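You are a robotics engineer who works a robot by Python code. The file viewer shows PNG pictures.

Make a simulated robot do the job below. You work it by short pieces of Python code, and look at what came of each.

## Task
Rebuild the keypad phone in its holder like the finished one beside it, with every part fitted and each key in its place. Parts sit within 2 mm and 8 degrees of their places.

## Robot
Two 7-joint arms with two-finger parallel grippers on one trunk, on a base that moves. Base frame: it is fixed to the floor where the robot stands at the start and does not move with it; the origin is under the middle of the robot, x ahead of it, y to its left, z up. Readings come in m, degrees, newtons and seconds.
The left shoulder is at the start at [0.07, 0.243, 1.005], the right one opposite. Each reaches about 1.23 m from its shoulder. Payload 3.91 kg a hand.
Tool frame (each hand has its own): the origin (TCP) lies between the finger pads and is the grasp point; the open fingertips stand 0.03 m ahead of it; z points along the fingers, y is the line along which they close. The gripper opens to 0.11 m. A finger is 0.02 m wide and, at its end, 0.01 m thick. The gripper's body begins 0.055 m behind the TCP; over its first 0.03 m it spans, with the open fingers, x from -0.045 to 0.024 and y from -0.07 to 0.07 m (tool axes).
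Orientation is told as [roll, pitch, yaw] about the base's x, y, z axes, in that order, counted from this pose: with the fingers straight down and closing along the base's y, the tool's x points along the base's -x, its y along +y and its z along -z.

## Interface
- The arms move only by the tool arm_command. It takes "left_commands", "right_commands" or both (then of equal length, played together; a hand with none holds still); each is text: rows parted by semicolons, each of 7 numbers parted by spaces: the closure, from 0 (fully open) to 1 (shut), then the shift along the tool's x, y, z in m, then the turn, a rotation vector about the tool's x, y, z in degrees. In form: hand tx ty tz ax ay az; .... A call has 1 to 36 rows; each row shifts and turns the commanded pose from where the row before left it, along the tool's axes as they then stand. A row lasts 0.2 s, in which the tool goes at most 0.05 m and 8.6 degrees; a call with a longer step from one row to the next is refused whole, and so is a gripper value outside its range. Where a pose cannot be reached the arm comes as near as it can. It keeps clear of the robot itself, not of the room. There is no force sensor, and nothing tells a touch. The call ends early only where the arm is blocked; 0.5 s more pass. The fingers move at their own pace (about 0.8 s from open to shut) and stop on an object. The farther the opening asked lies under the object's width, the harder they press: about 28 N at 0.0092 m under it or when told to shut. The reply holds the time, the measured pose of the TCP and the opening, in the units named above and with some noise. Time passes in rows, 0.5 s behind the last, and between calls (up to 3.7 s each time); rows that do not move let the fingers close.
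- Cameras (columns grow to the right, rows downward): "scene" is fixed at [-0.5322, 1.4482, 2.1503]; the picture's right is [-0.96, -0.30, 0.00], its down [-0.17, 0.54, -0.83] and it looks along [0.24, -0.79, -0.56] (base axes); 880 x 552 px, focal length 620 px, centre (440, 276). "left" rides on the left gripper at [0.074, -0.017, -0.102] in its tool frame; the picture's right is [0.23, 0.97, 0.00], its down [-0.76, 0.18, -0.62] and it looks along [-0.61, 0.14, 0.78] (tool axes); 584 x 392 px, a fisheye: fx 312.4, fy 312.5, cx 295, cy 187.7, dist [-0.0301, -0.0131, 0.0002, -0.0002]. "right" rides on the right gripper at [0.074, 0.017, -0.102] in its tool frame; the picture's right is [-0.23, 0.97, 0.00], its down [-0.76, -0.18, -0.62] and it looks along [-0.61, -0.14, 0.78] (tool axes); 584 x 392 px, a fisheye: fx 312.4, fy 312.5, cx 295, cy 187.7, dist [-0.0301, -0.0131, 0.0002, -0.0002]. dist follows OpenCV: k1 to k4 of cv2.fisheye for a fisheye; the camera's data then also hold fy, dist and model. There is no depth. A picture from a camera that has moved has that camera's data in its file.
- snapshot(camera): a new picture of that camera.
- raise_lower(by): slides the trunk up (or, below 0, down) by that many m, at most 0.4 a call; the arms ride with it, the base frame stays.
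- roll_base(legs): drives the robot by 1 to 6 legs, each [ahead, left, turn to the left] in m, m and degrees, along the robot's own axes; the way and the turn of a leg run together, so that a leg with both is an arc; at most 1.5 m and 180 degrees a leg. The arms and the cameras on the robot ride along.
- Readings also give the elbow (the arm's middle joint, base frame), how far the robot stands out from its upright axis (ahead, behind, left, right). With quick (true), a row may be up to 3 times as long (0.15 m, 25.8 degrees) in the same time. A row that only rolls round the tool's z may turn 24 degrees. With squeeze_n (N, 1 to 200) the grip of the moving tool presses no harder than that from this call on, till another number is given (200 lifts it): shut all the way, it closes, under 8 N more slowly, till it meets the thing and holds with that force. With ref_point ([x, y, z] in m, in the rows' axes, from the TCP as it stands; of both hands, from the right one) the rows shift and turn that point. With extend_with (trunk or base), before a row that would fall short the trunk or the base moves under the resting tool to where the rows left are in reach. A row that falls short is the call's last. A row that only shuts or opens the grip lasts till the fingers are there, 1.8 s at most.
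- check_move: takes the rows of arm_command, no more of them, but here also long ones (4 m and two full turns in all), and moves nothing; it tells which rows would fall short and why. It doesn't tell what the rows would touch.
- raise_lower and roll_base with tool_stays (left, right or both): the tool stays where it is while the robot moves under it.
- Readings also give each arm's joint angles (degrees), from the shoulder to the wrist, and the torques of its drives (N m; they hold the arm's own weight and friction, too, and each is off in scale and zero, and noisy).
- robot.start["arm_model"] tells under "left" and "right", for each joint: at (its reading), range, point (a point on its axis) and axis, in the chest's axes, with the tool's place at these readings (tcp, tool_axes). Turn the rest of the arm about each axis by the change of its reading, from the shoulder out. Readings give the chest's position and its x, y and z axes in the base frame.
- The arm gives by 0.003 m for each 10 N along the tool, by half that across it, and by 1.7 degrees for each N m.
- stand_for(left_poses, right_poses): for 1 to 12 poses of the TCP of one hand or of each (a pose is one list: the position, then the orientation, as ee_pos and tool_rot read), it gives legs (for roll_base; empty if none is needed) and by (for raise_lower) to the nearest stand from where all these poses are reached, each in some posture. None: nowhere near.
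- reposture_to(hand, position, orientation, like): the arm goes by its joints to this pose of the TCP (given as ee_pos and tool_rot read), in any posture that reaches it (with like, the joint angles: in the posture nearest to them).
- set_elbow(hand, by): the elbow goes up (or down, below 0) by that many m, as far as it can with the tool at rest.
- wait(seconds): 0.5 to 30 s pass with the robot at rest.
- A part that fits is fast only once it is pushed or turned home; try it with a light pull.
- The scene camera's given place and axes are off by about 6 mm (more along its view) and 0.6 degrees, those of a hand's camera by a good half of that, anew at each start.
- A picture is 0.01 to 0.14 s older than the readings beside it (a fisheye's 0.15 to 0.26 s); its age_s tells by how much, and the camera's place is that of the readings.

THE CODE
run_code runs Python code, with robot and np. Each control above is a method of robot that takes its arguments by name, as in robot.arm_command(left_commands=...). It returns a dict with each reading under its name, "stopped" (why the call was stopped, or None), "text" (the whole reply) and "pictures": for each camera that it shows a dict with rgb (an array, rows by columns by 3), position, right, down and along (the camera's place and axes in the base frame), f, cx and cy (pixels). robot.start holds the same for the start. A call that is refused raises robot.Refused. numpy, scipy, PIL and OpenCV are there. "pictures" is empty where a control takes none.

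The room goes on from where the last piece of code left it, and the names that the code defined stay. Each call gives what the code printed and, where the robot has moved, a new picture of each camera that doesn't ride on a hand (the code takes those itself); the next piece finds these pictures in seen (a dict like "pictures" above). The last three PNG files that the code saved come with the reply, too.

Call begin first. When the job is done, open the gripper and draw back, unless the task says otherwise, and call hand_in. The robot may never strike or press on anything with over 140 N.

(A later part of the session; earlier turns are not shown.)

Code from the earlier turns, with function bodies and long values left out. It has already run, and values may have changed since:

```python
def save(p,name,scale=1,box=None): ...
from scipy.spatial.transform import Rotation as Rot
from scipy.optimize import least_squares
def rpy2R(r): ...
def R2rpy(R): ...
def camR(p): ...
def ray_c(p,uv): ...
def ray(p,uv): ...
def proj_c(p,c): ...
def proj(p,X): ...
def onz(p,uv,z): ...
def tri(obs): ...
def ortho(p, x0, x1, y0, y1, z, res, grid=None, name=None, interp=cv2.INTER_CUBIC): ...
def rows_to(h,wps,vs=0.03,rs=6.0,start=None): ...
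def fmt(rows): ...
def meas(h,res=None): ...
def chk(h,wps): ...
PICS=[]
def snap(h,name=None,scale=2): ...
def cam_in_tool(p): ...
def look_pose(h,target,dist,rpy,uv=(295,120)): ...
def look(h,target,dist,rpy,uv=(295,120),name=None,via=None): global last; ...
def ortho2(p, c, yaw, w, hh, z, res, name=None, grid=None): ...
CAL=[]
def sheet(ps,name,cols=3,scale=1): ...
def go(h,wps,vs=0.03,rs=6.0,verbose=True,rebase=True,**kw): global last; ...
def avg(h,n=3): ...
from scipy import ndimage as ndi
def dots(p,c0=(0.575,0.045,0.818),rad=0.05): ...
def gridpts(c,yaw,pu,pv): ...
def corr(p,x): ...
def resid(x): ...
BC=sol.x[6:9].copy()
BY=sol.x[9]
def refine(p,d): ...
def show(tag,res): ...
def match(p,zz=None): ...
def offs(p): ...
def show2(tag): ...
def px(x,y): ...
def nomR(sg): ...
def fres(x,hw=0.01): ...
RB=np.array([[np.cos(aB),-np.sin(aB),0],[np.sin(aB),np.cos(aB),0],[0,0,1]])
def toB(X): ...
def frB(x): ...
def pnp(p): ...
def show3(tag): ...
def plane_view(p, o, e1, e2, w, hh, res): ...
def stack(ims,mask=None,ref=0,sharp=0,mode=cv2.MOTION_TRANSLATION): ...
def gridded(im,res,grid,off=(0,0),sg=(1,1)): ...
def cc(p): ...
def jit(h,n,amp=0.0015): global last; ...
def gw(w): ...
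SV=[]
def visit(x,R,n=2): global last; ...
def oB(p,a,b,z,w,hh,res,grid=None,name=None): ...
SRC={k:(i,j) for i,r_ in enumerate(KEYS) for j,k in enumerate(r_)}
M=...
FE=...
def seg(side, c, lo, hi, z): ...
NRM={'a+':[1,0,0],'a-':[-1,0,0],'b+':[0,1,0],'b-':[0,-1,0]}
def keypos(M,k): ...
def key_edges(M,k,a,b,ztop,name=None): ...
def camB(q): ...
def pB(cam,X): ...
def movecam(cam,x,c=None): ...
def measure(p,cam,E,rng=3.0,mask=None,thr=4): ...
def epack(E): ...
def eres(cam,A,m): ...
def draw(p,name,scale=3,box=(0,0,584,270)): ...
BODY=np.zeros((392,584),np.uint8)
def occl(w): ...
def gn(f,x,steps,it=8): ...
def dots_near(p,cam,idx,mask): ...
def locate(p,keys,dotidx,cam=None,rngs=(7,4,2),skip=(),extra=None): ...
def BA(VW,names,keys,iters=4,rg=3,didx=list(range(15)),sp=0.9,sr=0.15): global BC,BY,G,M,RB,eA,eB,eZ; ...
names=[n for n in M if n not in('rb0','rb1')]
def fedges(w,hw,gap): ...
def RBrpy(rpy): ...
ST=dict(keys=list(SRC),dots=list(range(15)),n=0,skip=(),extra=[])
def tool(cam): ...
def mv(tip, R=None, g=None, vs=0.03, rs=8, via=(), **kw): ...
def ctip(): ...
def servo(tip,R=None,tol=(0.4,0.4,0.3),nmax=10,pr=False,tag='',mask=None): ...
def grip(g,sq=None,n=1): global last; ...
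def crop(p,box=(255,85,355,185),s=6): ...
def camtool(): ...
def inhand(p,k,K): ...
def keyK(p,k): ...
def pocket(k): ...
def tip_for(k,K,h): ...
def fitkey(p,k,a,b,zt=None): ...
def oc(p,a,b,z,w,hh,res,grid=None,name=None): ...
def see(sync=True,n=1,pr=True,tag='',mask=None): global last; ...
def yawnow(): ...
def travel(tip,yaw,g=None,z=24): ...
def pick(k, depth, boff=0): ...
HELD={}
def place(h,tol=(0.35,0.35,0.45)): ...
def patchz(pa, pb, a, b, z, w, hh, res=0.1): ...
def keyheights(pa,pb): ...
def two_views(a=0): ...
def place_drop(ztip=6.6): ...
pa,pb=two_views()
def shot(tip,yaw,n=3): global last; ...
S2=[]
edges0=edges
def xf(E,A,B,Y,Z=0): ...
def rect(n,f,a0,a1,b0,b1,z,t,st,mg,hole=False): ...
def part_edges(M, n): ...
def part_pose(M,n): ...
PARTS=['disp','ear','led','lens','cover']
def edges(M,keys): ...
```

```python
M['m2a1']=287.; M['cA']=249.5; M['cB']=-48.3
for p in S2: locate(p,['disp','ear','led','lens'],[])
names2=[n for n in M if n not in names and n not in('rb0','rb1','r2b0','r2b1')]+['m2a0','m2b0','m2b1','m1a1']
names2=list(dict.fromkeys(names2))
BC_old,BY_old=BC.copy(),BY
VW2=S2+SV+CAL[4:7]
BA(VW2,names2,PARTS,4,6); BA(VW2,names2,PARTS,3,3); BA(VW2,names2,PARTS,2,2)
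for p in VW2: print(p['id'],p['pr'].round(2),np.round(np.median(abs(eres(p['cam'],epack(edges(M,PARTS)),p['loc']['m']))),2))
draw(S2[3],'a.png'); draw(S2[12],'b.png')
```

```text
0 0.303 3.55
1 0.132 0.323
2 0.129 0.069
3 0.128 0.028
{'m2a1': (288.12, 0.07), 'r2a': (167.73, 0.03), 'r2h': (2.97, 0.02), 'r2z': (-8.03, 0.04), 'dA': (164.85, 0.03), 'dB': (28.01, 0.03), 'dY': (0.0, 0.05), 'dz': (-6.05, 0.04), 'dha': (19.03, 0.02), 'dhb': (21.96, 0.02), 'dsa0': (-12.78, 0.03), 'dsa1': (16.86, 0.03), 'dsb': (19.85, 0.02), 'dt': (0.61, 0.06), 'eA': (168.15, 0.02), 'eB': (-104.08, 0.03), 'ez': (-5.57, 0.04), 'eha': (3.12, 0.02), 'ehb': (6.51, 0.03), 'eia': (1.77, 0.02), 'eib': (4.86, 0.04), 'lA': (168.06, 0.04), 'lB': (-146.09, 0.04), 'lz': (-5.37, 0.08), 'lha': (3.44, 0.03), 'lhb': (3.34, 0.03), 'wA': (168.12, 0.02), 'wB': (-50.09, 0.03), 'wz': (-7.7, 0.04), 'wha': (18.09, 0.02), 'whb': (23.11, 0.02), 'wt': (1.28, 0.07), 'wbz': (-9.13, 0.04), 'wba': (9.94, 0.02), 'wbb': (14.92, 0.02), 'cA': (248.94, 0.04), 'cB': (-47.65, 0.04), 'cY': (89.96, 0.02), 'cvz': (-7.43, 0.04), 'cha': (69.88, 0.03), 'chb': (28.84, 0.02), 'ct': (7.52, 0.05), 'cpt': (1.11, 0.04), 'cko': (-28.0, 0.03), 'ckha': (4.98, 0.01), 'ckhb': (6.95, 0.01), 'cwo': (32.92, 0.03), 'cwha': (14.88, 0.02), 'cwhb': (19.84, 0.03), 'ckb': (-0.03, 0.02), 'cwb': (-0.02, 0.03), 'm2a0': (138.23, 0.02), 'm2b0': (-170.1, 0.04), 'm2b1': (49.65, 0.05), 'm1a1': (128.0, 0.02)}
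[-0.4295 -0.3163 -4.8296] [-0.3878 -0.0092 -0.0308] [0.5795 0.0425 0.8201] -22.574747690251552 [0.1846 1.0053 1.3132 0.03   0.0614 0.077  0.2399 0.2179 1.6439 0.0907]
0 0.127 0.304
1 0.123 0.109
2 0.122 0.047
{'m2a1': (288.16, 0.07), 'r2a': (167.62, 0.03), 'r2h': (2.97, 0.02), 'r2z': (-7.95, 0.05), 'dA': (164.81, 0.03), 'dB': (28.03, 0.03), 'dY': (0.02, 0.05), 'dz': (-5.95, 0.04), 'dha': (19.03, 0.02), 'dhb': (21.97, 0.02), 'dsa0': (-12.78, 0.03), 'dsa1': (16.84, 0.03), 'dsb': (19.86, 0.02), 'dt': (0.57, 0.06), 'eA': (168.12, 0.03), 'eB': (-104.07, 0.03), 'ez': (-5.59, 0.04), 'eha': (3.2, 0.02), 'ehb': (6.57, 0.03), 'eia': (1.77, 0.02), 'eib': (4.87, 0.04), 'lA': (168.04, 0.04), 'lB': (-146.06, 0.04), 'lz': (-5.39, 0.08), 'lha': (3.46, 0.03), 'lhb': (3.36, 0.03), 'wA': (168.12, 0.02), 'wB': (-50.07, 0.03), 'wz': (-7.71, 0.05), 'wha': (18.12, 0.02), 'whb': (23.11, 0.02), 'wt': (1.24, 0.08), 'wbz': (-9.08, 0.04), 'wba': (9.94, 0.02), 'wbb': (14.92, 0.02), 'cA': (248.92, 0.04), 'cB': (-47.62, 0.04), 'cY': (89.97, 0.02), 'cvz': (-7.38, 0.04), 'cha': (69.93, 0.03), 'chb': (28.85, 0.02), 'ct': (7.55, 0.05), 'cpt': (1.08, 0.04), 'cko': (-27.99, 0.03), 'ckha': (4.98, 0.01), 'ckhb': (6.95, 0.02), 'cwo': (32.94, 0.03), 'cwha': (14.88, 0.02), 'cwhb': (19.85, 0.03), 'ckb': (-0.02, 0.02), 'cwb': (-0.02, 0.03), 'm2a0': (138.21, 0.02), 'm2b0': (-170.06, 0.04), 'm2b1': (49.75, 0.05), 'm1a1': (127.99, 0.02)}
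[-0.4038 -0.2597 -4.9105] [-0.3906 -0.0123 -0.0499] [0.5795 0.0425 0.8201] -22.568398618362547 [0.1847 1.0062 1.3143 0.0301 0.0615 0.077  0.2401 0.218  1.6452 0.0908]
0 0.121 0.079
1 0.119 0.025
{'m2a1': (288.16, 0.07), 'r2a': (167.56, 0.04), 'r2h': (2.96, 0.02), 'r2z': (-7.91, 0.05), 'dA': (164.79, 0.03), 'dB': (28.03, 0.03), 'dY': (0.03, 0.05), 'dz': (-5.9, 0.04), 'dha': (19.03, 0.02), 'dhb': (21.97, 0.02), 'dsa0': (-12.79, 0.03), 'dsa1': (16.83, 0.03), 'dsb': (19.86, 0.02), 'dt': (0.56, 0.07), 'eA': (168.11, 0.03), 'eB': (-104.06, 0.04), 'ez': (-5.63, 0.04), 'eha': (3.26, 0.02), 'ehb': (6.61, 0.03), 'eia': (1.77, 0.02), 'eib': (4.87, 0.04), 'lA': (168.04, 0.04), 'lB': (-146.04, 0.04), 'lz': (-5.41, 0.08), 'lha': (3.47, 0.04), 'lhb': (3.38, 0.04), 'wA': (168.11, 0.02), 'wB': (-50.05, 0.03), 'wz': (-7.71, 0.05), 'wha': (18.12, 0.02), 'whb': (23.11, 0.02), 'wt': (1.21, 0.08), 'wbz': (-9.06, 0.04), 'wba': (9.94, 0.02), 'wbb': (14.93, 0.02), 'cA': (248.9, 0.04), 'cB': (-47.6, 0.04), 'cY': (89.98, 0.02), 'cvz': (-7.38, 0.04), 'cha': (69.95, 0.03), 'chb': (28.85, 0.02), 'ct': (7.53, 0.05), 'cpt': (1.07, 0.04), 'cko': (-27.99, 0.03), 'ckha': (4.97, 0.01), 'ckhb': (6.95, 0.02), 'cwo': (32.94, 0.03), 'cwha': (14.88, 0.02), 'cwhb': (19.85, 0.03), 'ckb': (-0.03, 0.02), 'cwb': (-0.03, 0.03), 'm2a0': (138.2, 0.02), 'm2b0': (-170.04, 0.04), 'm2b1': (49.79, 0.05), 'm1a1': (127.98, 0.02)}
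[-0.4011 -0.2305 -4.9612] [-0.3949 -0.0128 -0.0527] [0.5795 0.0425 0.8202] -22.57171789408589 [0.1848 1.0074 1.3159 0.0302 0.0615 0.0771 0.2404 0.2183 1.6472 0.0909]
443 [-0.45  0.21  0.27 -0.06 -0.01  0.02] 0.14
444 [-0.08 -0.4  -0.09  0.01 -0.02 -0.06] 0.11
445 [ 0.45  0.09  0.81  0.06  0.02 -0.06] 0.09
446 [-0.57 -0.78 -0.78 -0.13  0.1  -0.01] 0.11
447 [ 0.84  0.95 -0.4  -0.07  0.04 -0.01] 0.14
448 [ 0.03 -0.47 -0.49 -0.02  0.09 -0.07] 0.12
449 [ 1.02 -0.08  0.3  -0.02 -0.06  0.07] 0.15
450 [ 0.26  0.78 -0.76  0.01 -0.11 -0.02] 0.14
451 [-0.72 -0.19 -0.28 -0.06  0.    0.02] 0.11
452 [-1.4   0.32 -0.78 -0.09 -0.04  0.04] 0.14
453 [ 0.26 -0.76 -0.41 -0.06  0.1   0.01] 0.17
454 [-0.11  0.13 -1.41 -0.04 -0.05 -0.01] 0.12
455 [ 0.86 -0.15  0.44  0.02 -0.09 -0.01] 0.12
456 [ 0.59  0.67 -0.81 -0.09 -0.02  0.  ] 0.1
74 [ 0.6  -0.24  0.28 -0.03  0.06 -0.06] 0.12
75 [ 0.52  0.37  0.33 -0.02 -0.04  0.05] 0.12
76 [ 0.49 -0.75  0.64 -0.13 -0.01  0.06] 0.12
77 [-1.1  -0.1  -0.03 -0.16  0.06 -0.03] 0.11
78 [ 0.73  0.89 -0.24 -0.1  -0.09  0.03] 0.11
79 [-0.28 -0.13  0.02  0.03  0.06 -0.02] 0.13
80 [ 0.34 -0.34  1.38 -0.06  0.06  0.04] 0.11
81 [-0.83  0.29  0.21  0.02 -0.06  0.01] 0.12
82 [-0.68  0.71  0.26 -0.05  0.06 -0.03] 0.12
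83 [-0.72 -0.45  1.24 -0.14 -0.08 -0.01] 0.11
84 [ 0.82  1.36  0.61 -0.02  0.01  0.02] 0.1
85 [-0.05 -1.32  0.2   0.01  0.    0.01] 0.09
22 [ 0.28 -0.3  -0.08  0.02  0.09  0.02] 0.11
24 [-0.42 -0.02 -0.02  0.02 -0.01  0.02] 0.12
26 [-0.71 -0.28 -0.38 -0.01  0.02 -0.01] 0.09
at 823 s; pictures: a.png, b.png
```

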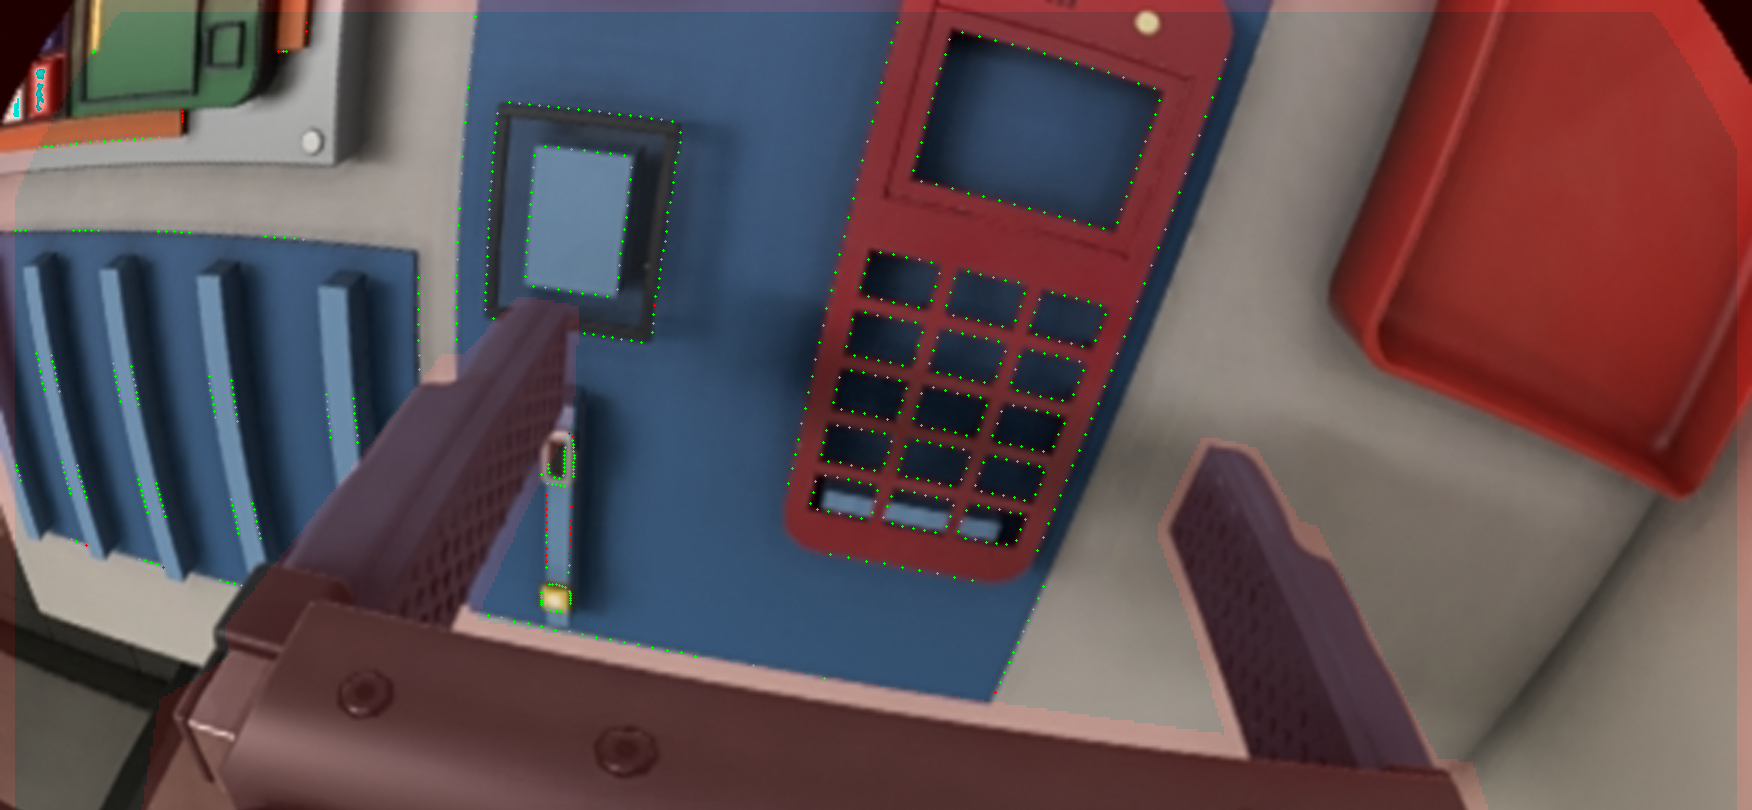

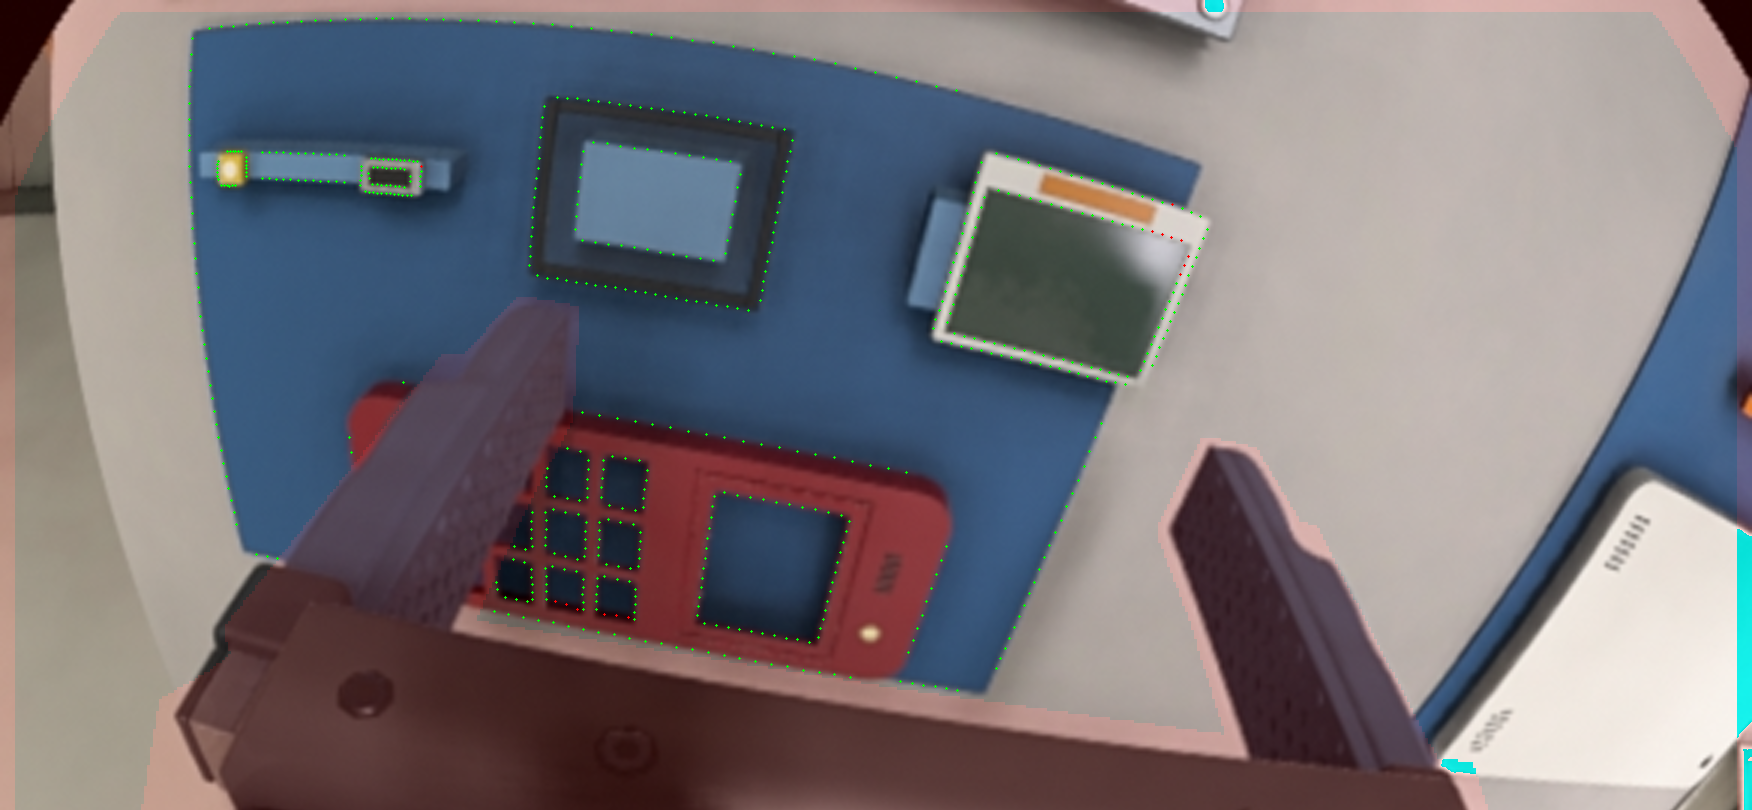

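```python
M['r2a']=168.1; M['r2z']=-8.9; ST['skip']=('rail2',)
R90=RBrpy([0,0,90]); R270=RBrpy([0,0,270]); R180=RBrpy([0,0,180]); R00=RBrpy([0,0,0])
FE['ng']=np.array([0.8,-1,0.2])
views=[p for p in CAL+[SV[0],SV[5],pa,pb]+S2[:1]+S2[7:9]]
def fitpocket(x):
    def E_(x):
        a,b,ha,hb,t,h=x
        return rect('o','ng',a-ha-t,a+ha+t,b-hb-t,b+hb+t,h,h+1e-6,1,2)+rect('i','ng',a-ha,a+ha,b-hb,b+hb,h,h+1e-6,1,1.5,True)
    x=np.array(x,float)
    for it in range(3):
        ms=[measure(p,p['cam'],E_(x),2,thr=2) for p in views]
        so=least_squares(lambda x:np.concatenate([eres(p['cam'],epack(E_(x)),m) for p,m in zip(views,ms) if len(m)]),x,loss='cauchy',f_scale=0.3); x=so.x
    print(x.round(2),np.median(abs(so.fun)).round(2),len(so.fun)); return x
PD=fitpocket([59.05,0,19.3,22.3,1.3,1.2]); PE=fitpocket([87.55,5.5,3.9,7.4,1.3,1.2]); PLp=fitpocket([87.55,-13.3,3.9,3.9,1.3,1.2])
# phone body outline
def Eb(x): return rect('body','nng',x[0]-x[2],x[0]+x[2],x[1]-x[3],x[1]+x[3],0,0,3,12)
FE['nng']=-FE['ng']; x=np.array([28,0,68,27.])
for it in range(3):
    ms=[measure(p,p['cam'],Eb(x),2,thr=2) for p in views]
    so=least_squares(lambda x:np.concatenate([eres(p['cam'],epack(Eb(x)),m) for p,m in zip(views,ms) if len(m)]),x,loss='cauchy',f_scale=0.3); x=so.x
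print(x)
```

```text
[59.19 -0.11 19.17 22.05  1.82  1.38] 0.19 5345
[87.79  5.92  3.53  7.14  1.76  1.2 ] 0.25 1237
[ 87.73 -13.09   3.41   3.62   1.82   1.31] 0.25 648
[28.0971 -0.197  67.791  26.994 ]
at 823 s; pictures: none, as the robot has not moved
```

```python
def fitpart(p,n,x0,rngs=(4,2.5,2),free=(0,1,2),E0=None,cam=None,mask=None):
    # x: A,B,yaw,z of the part's top; returns the fit
    x=np.array(x0,float); E0=E0 or part_edges(M,n); cam=cam or p['cam']; free=list(free)
    for rg in rngs:
        m=measure(p,cam,xf(E0,*x),rg,mask,thr=2.5)
        def f(y):
            x2=x.copy(); x2[free]=y; return np.r_[eres(cam,epack(xf(E0,*x2)),m),(y-np.array(x0)[free])*0.05]
        so=least_squares(f,x[free]+1e-3,loss='cauchy',f_scale=0.25*rg); x[free]=so.x
    return x,np.median(abs(so.fun)),len(m)
def pickpart(n,yaw,wopen,ztip,sq,off=(0,0),tol=(0.6,0.6,0.3),wrange=None):
    A,B,Y,Z=part_pose(M,n); R=RBrpy([0,0,yaw]); a,b=A+off[0],B+off[1]
    travel([a,b,12],yaw,gw(wopen)); see(pr=False)
    mv([a,b,1],R,vs=0.01); see(pr=False); mv([a,b,-3],R,vs=0.005); see(pr=False); mv([a,b,-5],R,vs=0.005); see(pr=False)
    p1=servo([a,b,ztip],R,tol=tol,tag='pick '+n,nmax=15)
    w=grip(1.0,sq); ST['keys'].remove(n); p2=see(pr=True)
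    x,md,nn=fitpart(p2,n,[A,B,Y,Z]); print(' part at',x.round(2),md.round(2),nn,'was',np.round([A,B,Y,Z],2))
    K=(np.array([x[0],x[1],Z])-p2['tip'])@p2['Rt']; print(' K',K.round(2))
    HELD.update(k=n,K=K,ps=[p1,p2],x=x); return K
K=pickpart('ear',90,0.014,-7.8,5)
c=ctip(); mv([c[0],c[1],-4],R90,vs=0.002); mv([c[0],c[1],12],R90,vs=0.01); p3=see()
sheet([crop(p,s=5) for p in HELD['ps']+[p3]],'a.png')
```

```text
pick ear servo 7 err [-0.26  0.04 -0.11] mean err [-0.07  0.01 -0.03] mad 0.15 619
 tip [ 168.31 -104.38   -7.64] cmd [ 168.04 -104.04   -7.83] drot [-0.1   0.06 -0.29] w 6.5 n 558 0 mad 0.17 sd [0.03 0.04 0.03] 
 part at [ 168.14 -102.6    -0.08   -5.63] 0.08 4 was [ 168.11 -104.06    0.     -5.63]
 K [-1.78  0.18 -2.02]
 tip [ 168.21 -103.9    12.63] cmd [ 168.11 -104.13   12.  ] drot [-0.18  0.   -0.33] w 6.5 n 634 0 mad 0.16 sd [0.03 0.05 0.04]
at 844 s; pictures: scene, a.png
```

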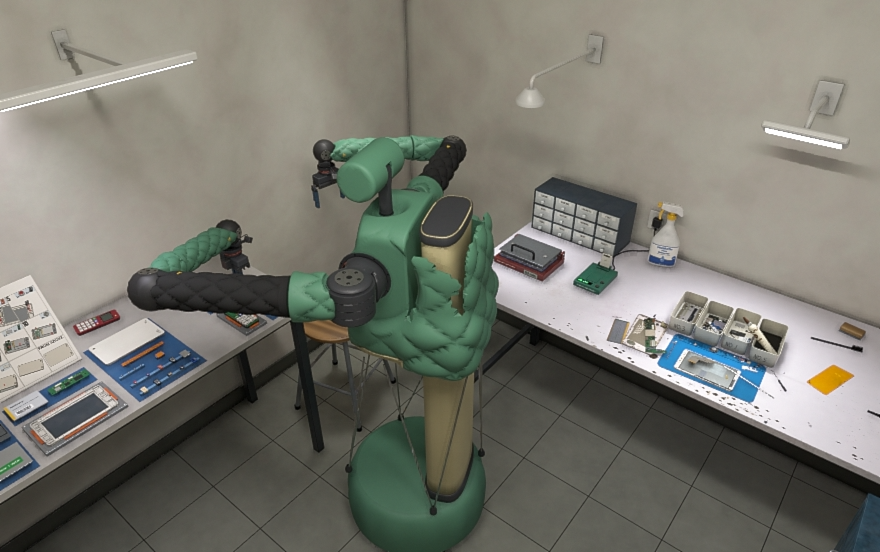

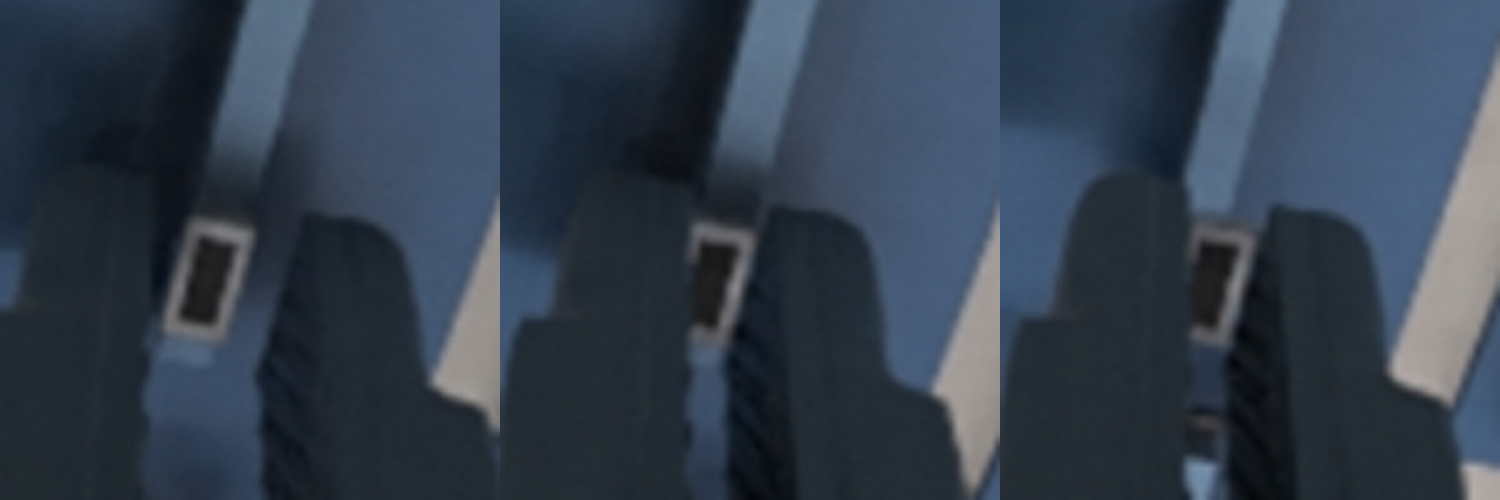

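```python
NOM=np.zeros_like(BODY); p2=HELD['ps'][1]
Ee=[e for e in part_edges(M,'ear')[:4] if e[1][0]<=0]
for p in(HELD['ps'][0],p2,p3):
    t=p['tip']; z=M['ez'] if p is not p3 else t[2]+2.02
    x,md,nn=fitpart(p,'ear',[t[0],t[1]+0.3,0,z],E0=Ee,mask=NOM,free=(0,1),rngs=(3,2)); print(x.round(2),md.round(2),nn,((np.array([x[0],x[1],z])-t)@p['Rt']).round(2))
```

```text
[ 168.02 -104.13    0.     -5.63] 0.05 12 [ 0.12 -0.18 -2.28]
[ 168.16 -104.11    0.     -5.63] 0.06 12 [-0.26  0.14 -2.02]
[ 168.06 -103.61    0.     14.65] 0.04 12 [-0.29  0.14 -2.02]
at 844 s; pictures: none, as the robot has not moved
```

```python
def placepart(n,K,ab,yaw,ztip,wopen,tol=(0.3,0.3,0.4)):
    R=RBrpy([0,0,yaw]); t=np.r_[ab,0]-(RB.T@R)@K; T=lambda z:np.r_[t[:2],z]
    travel(T(14),yaw); see(pr=False)
    for dz in(6,3.5,2): mv(T(ztip+dz),R,vs=0.005); see(pr=False)
    servo(T(ztip+1.5),R,tol=(0.5,0.5,1),tag='over')
    p5=servo(T(ztip),R,tol=tol,tag='place '+n,nmax=20)
    grip(gw(wopen)); p6=see(pr=False); print(' released at',(p6['tip']-T(ztip)).round(2))
    c=ctip(); mv([c[0],c[1],16],R,vs=0.004)
    return p5
p5=placepart('ear',np.array([-0.28,0.1,-2.02]),[87.75,5.95],90,2.0,0.0115)
mv([88,40,16],R90); p7=see(n=3)
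print(fitpart(p7,'ear',[87.75,5.95,0,3.3],E0=part_edges(M,'ear')[:4]))
sheet([crop(p5,s=5),oc(p7,88,0,3.3,40,40,0.08,5)],'a.png',2)
```

```text
over servo 1 err [ 0.31 -0.34 -0.56] mean err [ 0.08 -0.09 -0.14] mad 0.14 526
place ear servo 3 err [-0.12  0.06  0.32] mean err [-0.03  0.02  0.08] mad 0.15 522
 released at [-1.66 -0.09 -0.8 ]
 tip [87.33 40.12 13.87] cmd [88. 40. 16.] drot [-0.13  0.15 -0.45] w 12.8 n 368 0 mad 0.13 sd [0.04 0.05 0.07] 
(array([88.0842,  6.0229, -0.2223,  3.3   ]), 0.18795500598351086, 20)
at 858 s; pictures: scene, a.png
```

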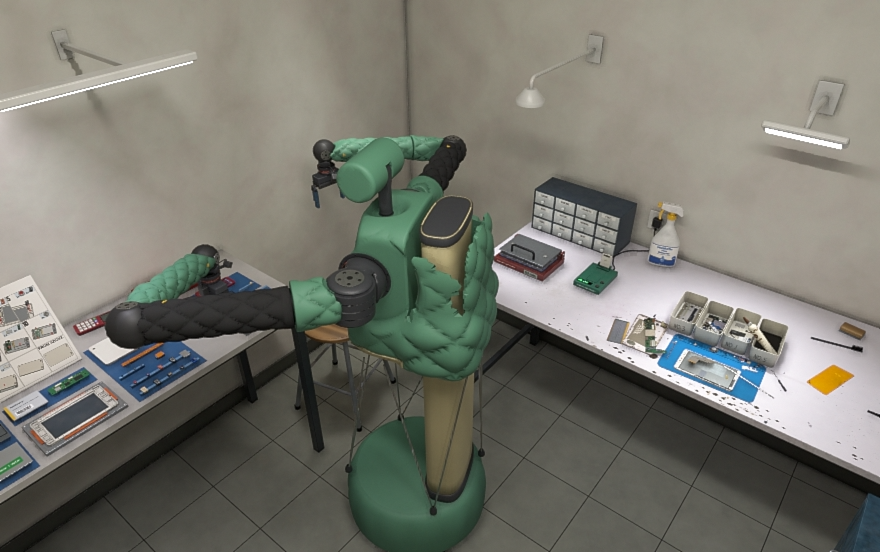

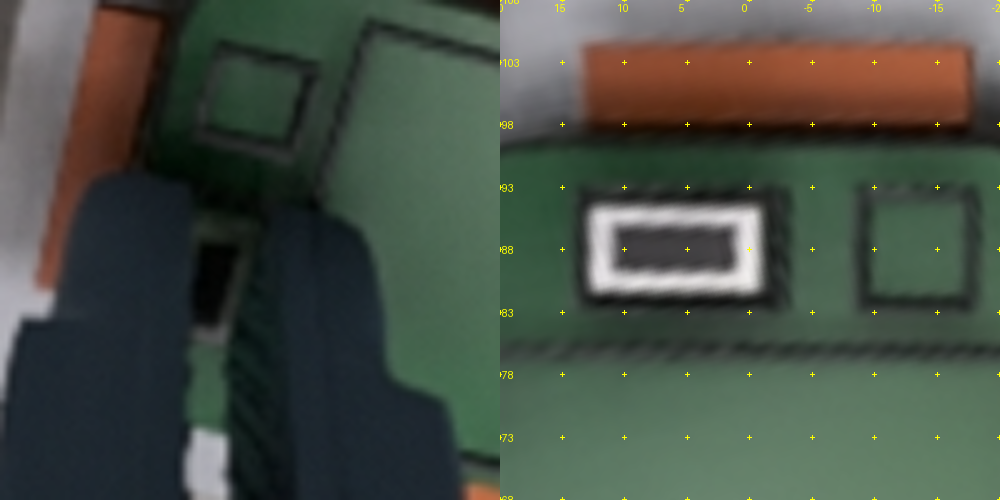

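```python
K=pickpart('led',90,0.014,-7.8,5); p1,p2=HELD['ps']
c=ctip(); mv([c[0],c[1],-4],R90,vs=0.002); mv([c[0],c[1],12],R90,vs=0.01); p3=see()
El=[e for e in part_edges(M,'led') if e[1][0]<=0]
K=(np.array([M['lA'],M['lB'],M['lz']])-p2['tip'])@p2['Rt']; K[1]=0.1; print(K)
for p in(p1,p2,p3):
    t=p['tip']; z=M['lz'] if p is not p3 else t[2]-K[2]
    x,md,nn=fitpart(p,'led',[t[0],t[1]-K[0],0,z],E0=El,mask=NOM,free=(0,1),rngs=(3,2)); print(x.round(2),md.round(2),nn,((np.array([x[0],x[1],z])-t)@p['Rt']).round(2))
sheet([crop(p,s=5) for p in(p1,p2,p3)],'a.png')
```

```text
pick led servo 7 err [-0.32 -0.54  0.27] mean err [-0.08 -0.14  0.07] mad 0.13 385
 tip [ 168.08 -146.24   -7.63] cmd [ 167.96 -146.18   -7.73] drot [ 0.13  0.08 -0.18] w 6.2 n 369 0 mad 0.14 sd [0.05 0.04 0.07] 
 part at [ 168.08 -145.04    2.31   -5.41] 0.06 4 was [ 168.04 -146.04    0.     -5.41]
 K [-1.2   0.01 -2.21]
 tip [ 167.87 -146.76   12.92] cmd [ 167.99 -146.19   12.  ] drot [ 0.06  0.05 -0.21] w 6.2 n 458 0 mad 0.09 sd [0.05 0.05 0.07] 
[-0.2059  0.1    -2.2139]
[ 168.08 -146.04    0.     -5.41] 0.37 18 [-0.55 -0.36 -2.11]
[ 168.06 -145.23    0.     -5.41] 0.24 17 [-1.02  0.03 -2.21]
[ 167.72 -145.91    0.     15.14] 0.19 17 [-0.85  0.16 -2.21]
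at 876 s; pictures: scene, a.png
```

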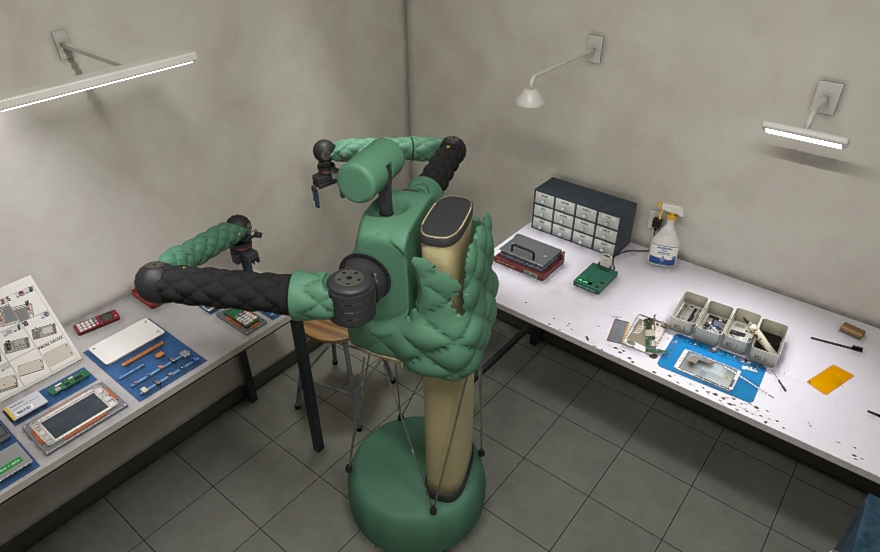

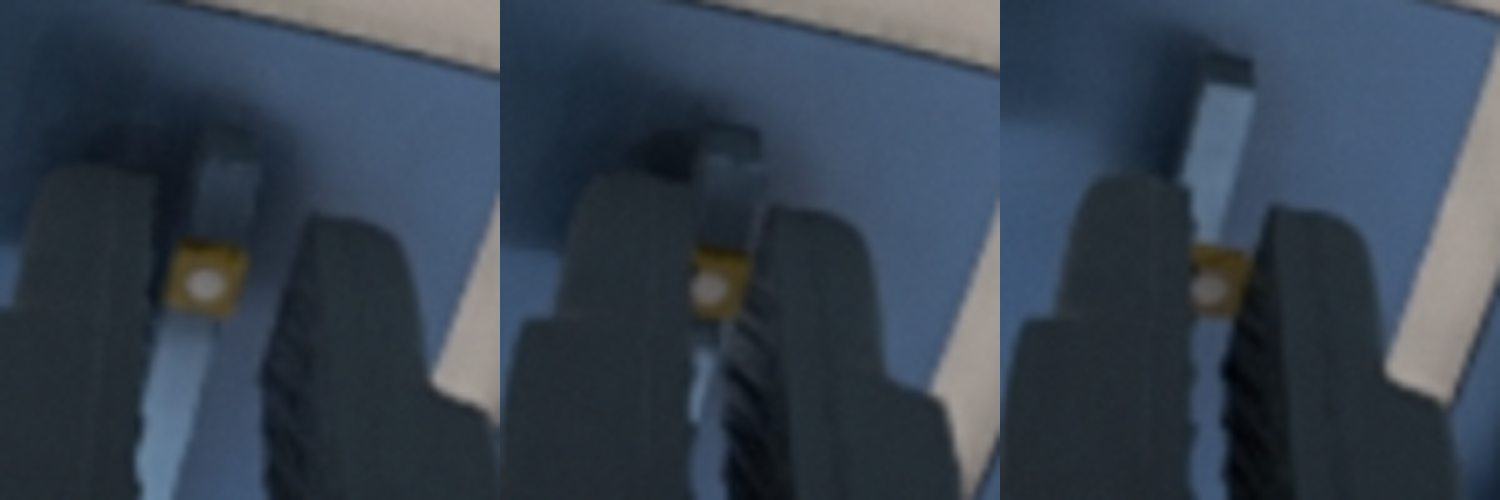

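```python
def whitedot(p,a,b,z):
    im=oc(p,a,b,z,6,6,0.05).astype(float); sc=im[...,2]; yy_,xx_=np.mgrid[:120,:120]
    c=np.array([59.5,59.5])
    for i in range(5):
        m=np.hypot(yy_-c[0],xx_-c[1])<50; lo,hi=np.percentile(sc[m],20),np.percentile(sc[m],95); w=np.clip((sc-lo)/(hi-lo)-0.4,0,0.4)*m
        c=np.array(ndi.center_of_mass(w))
    return np.array([a-(c[0]-59.5)*0.05,b-(c[1]-59.5)*0.05,z])
for p in(p1,p2,p3):
    t=p['tip']; z=M['lz'] if p is not p3 else t[2]-K[2]; X=whitedot(p,t[0],t[1]+0.5,z); print(X.round(2),((X-t)@p['Rt']).round(2))
d0=whitedot(p1,M['lA'],M['lB'],M['lz'])-[M['lA'],M['lB'],M['lz']]
K=(X-d0-p3['tip'])@p3['Rt']; print(d0,K); K[1]=0.1
p5=placepart('led',K,[87.75,-13.05],90,2.0,0.0115)
mv([88,25,16],R90); p7=see(n=3)
print(whitedot(p7,87.75,-13.05,3.5))
sheet([crop(p5,s=5),oc(p7,88,0,3.3,40,40,0.08,5)],'a.png',2)
```

```text
[ 168.05 -146.25   -5.41] [-0.33 -0.33 -2.11]
[ 168.07 -145.6    -5.41] [-0.64  0.02 -2.21]
[ 167.9  -146.05   15.14] [-0.72 -0.02 -2.21]
[ 0.0068 -0.2102  0.    ] [-0.9294 -0.0124 -2.2134]
over servo 7 err [0.22 0.28 0.15] mean err [0.06 0.07 0.04] mad 0.13 664
place led servo 1 err [-0.04 -0.12  0.29] mean err [-0.01 -0.03  0.07] mad 0.13 663
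 released at [-0.23 -0.36  0.16]
 tip [88.99 24.46 14.99] cmd [88. 25. 16.] drot [-0.05  0.01  0.04] w 10.8 n 434 0 mad 0.09 sd [0.04 0.04 0.06] 
[ 87.6594 -13.1365   3.5   ]
at 895 s; pictures: scene, a.png
```

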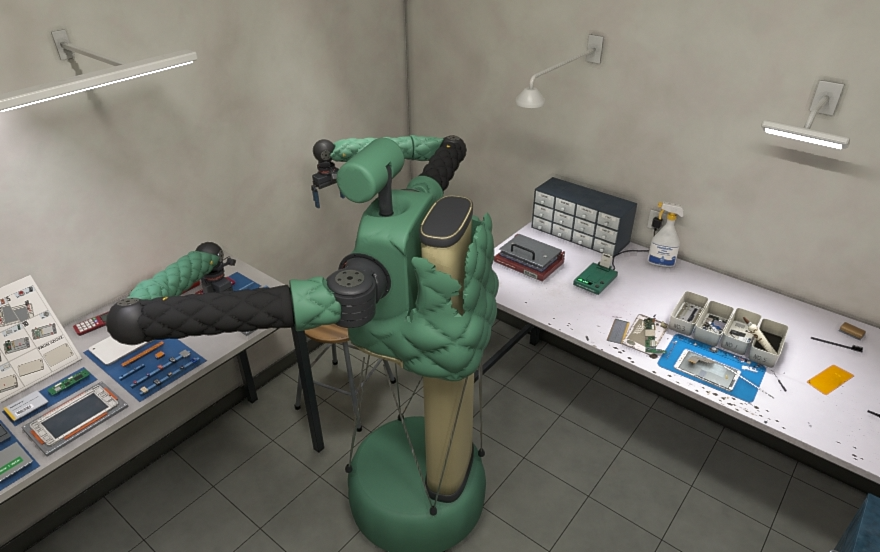

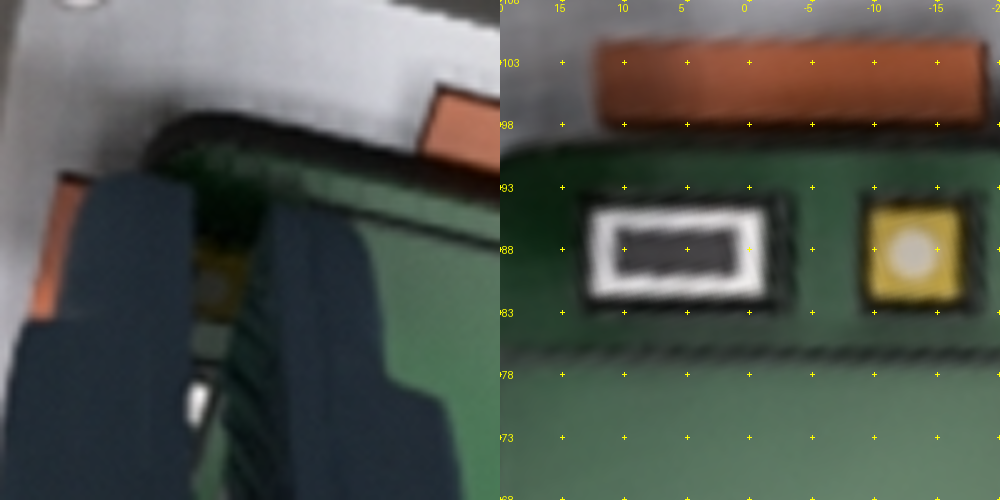

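```python
K=pickpart('disp',0,0.052,-7.7,6,off=(0,-0.4)); p1,p2=HELD['ps']
c=ctip(); mv([c[0],c[1],-4],R00,vs=0.002); mv([c[0],c[1],12],R00,vs=0.01); p3=see()
def inhand_part(p,n,K,Y=0,free=(0,1,2),E0=None):
    X=p['tip']+p['Rt']@K
    x,md,nn=fitpart(p,n,[X[0],X[1],Y,X[2]],free=free,rngs=(3,2),E0=E0); K2=(np.array([x[0],x[1],x[3]])-p['tip'])@p['Rt']
    ty=np.degrees(np.arctan2(-p['Rt'][1,0],-p['Rt'][0,0]))
    print(' fit',x.round(2),round(md,2),nn,'K',K2.round(2),'yaw in hand',round((x[2]-ty+180)%360-180,2)); return x,K2
for p in(p2,p3): inhand_part(p,'disp',K); inhand_part(p,'disp',K,free=(0,1,2,3))
sheet([crop(p,(200,50,420,220),s=2.6) for p in(p1,p2,p3)],'a.png')
```

```text
pick disp servo 3 err [ 0.27 -0.36 -0.24] mean err [ 0.07 -0.09 -0.06] mad 0.11 489
 tip [163.98  27.42  -7.94] cmd [164.86  27.54  -7.76] drot [-0.07 -0.3  -0.08] w 43.8 n 344 0 mad 0.10 sd [0.06 0.05 0.13] 
 part at [164.3   27.41   0.04  -5.9 ] 0.14 111 was [164.79  28.03   0.03  -5.9 ]
 K [-0.32 -0.01 -2.04]
 tip [164.1   28.02  11.12] cmd [164.64  27.51  12.  ] drot [-0.09 -0.24 -0.12] w 43.8 n 435 0 mad 0.09 sd [0.06 0.06 0.14] 
 fit [164.3   27.41   0.04  -5.9 ] 0.15 111 K [-0.33 -0.01 -2.04] yaw in hand 0.13
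 fit [163.8   27.33   0.    -5.1 ] 0.17 107 K [ 0.18 -0.09 -2.84] yaw in hand 0.09
 fit [164.43  28.05   0.07  13.16] 0.16 105 K [-0.34  0.03 -2.04] yaw in hand 0.19
 fit [163.72  27.98  -0.05  14.27] 0.18 99 K [ 0.37 -0.05 -3.15] yaw in hand 0.07
at 909 s; pictures: scene, a.png
```

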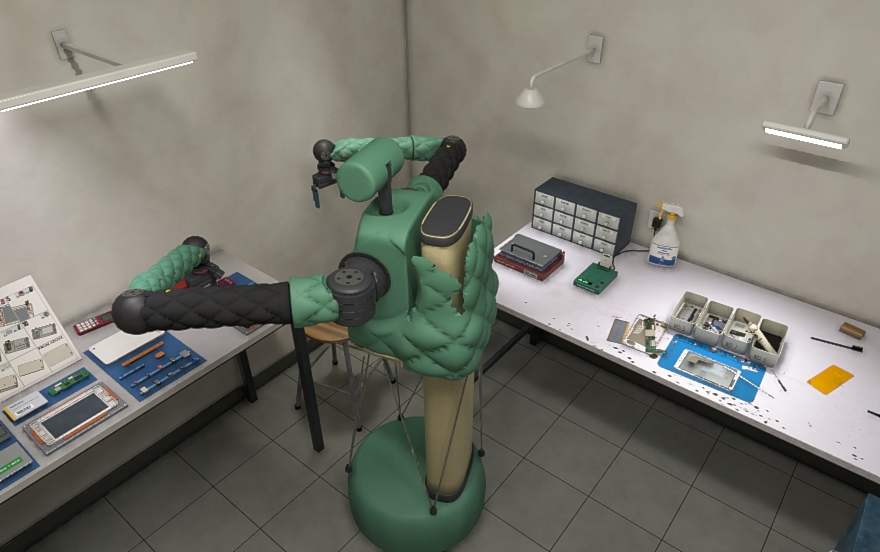

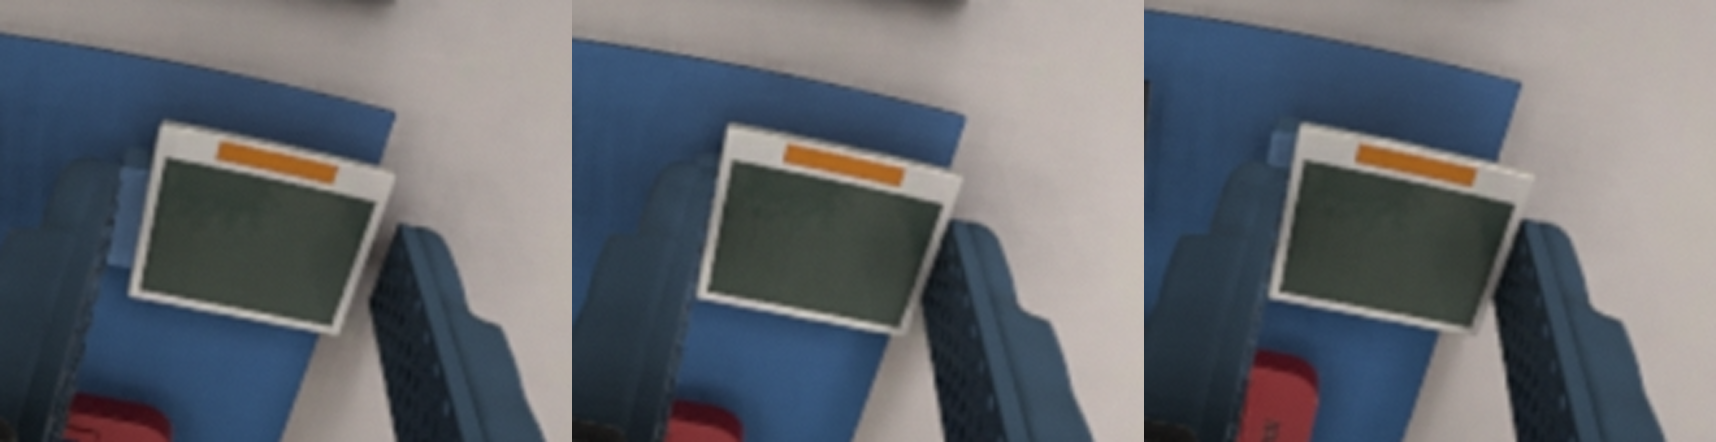

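```python
ST['skip']=('rail2','gold')
K=np.array([-0.3,0,-2.04])
R=R00; t=np.r_[59.15,-0.05,0]-(RB.T@R)@K; T=lambda z:np.r_[t[:2],z]
travel(T(14),0); see()
for z in(8,5.5,4.2): mv(T(z),R,vs=0.005); see()
p=servo(T(3.4),R,tol=(0.4,0.4,1),tag='over'); inhand_part(p,'disp',K)
p5=servo(T(2.0),R,tol=(0.3,0.3,0.4),tag='place',nmax=20); inhand_part(p5,'disp',K)
save(p5,'a.png',4,(150,20,450,230))
```

```text
tip [58.2  -1.66 15.87] cmd [58.85 -0.05 14.  ] drot [-0.1  -0.23 -0.14] w 43.8 n 255 0 mad 0.09 sd [0.09 0.05 0.12] 
 tip [59.9   0.32  6.43] cmd [58.85 -0.05  8.  ] drot [-0.05 -0.03  0.19] w 43.8 n 255 0 mad 0.09 sd [0.08 0.04 0.11] 
 tip [58.85  1.03  4.83] cmd [58.85 -0.05  5.5 ] drot [-0.03 -0.01  0.2 ] w 43.8 n 254 0 mad 0.10 sd [0.08 0.04 0.11] 
 tip [58.76  0.65  3.45] cmd [58.85 -0.05  4.2 ] drot [-0.02  0.    0.18] w 43.8 n 254 0 mad 0.11 sd [0.08 0.04 0.11] 
over servo 5 err [ 0.01 -0.11 -0.57] mean err [ 0.   -0.03 -0.14] mad 0.10 251
 fit [59.23 -0.14  0.28  4.87] 0.12 111 K [-0.37  0.02 -2.04] yaw in hand 0.09
place servo 10 err [-0.02 -0.02  0.24] mean err [-0.01 -0.    0.06] mad 0.09 258
 fit [59.19 -0.04 -0.19  4.28] 0.13 111 K [-0.36  0.03 -2.04] yaw in hand 0.13
at 931 s; pictures: scene, a.png
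```

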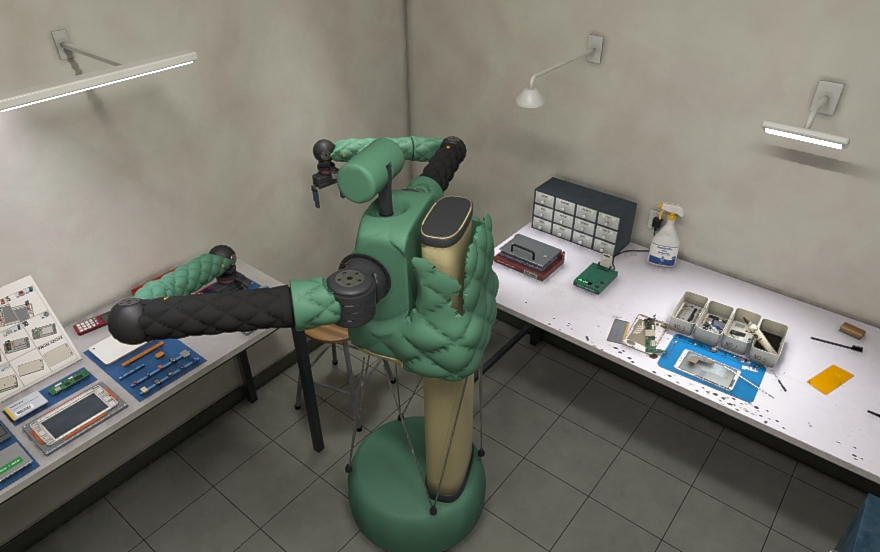

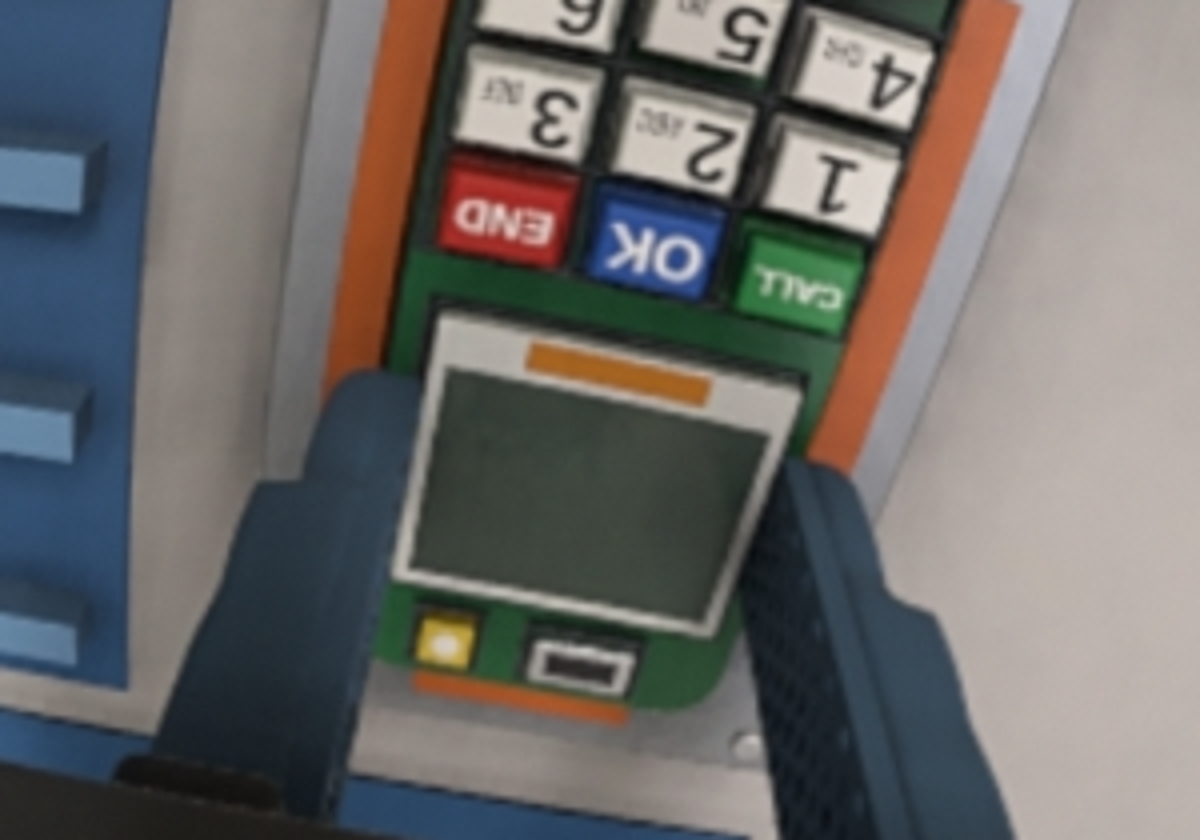

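```python
grip(gw(0.050)); p6=see(); c=ctip(); mv([c[0],c[1],18],R00,vs=0.004)
pa,pb=two_views(60)
def fit6(ps,E0,x0,rngs=(3,2,2)):
    # x: A,B,z, tilt about a, tilt about b, yaw
    x=np.array(x0,float)
    def E_(x):
        Rm=Rot.from_euler('xyz',x[3:6],degrees=True).as_matrix()
        return [(n,Rm@np.array(NRM[sd] if isinstance(sd,str) else sd,float),f,[c_@Rm.T+x[:3] for c_ in cs],st) for n,sd,f,cs,st in E0]
    for rg in rngs:
        ms=[measure(p,p['cam'],E_(x),rg,thr=2.5) for p in ps]
        so=least_squares(lambda x:np.concatenate([eres(p['cam'],epack(E_(x)),m) for p,m in zip(ps,ms) if len(m)]),x+1e-3,loss='cauchy',f_scale=0.2*rg); x=so.x
    print('pose',x.round(2),'mad',np.median(abs(so.fun)).round(2),len(so.fun)); return x
fit6([pa,pb],part_edges(M,'disp')[:4],[59.15,0,3.2,0,0,0]); fit6([pa,pb],part_edges(M,'ear')[:4],[87.8,6,3.3,0,0,0])
print('led',patchz(pa,pb,87.7,-13.1,3.4,5.5,5.5),'ear',patchz(pa,pb,87.8,6,3.4,12,6),'strip',patchz(pa,pb,42.8,0,3.2,28,5))
sheet([oc(pa,68,0,3.2,60,66,0.08,5),oc(pb,68,0,3.2,60,66,0.08,5)],'a.png',2)
```

```text
tip [58.6  -0.4   1.89] cmd [58.84 -0.05  2.06] drot [ 0.09  0.13 -0.28] w 50.8 n 255 0 mad 0.10 sd [0.08 0.04 0.1 ] 
 tip [57.91  0.15 22.72] cmd [57. -0. 22.] drot [-0.03 -0.11  0.06] w 109.8 n 358 0 mad 0.11 sd [0.05 0.06 0.07] 
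 tip [62.64  0.13 21.18] cmd [63. -0. 22.] drot [-0.19  0.04  0.11] w 109.8 n 422 0 mad 0.10 sd [0.06 0.06 0.09] 
pose [59.03 -0.32  3.1   0.09  0.01 -0.05] mad 0.14 132
pose [88.11  5.49  3.05 -0.31 -6.35  0.05] mad 0.08 40
led (3.1, 0.95) ear (3.0, 0.98) strip (2.7, 0.96)
at 943 s; pictures: scene, a.png
```

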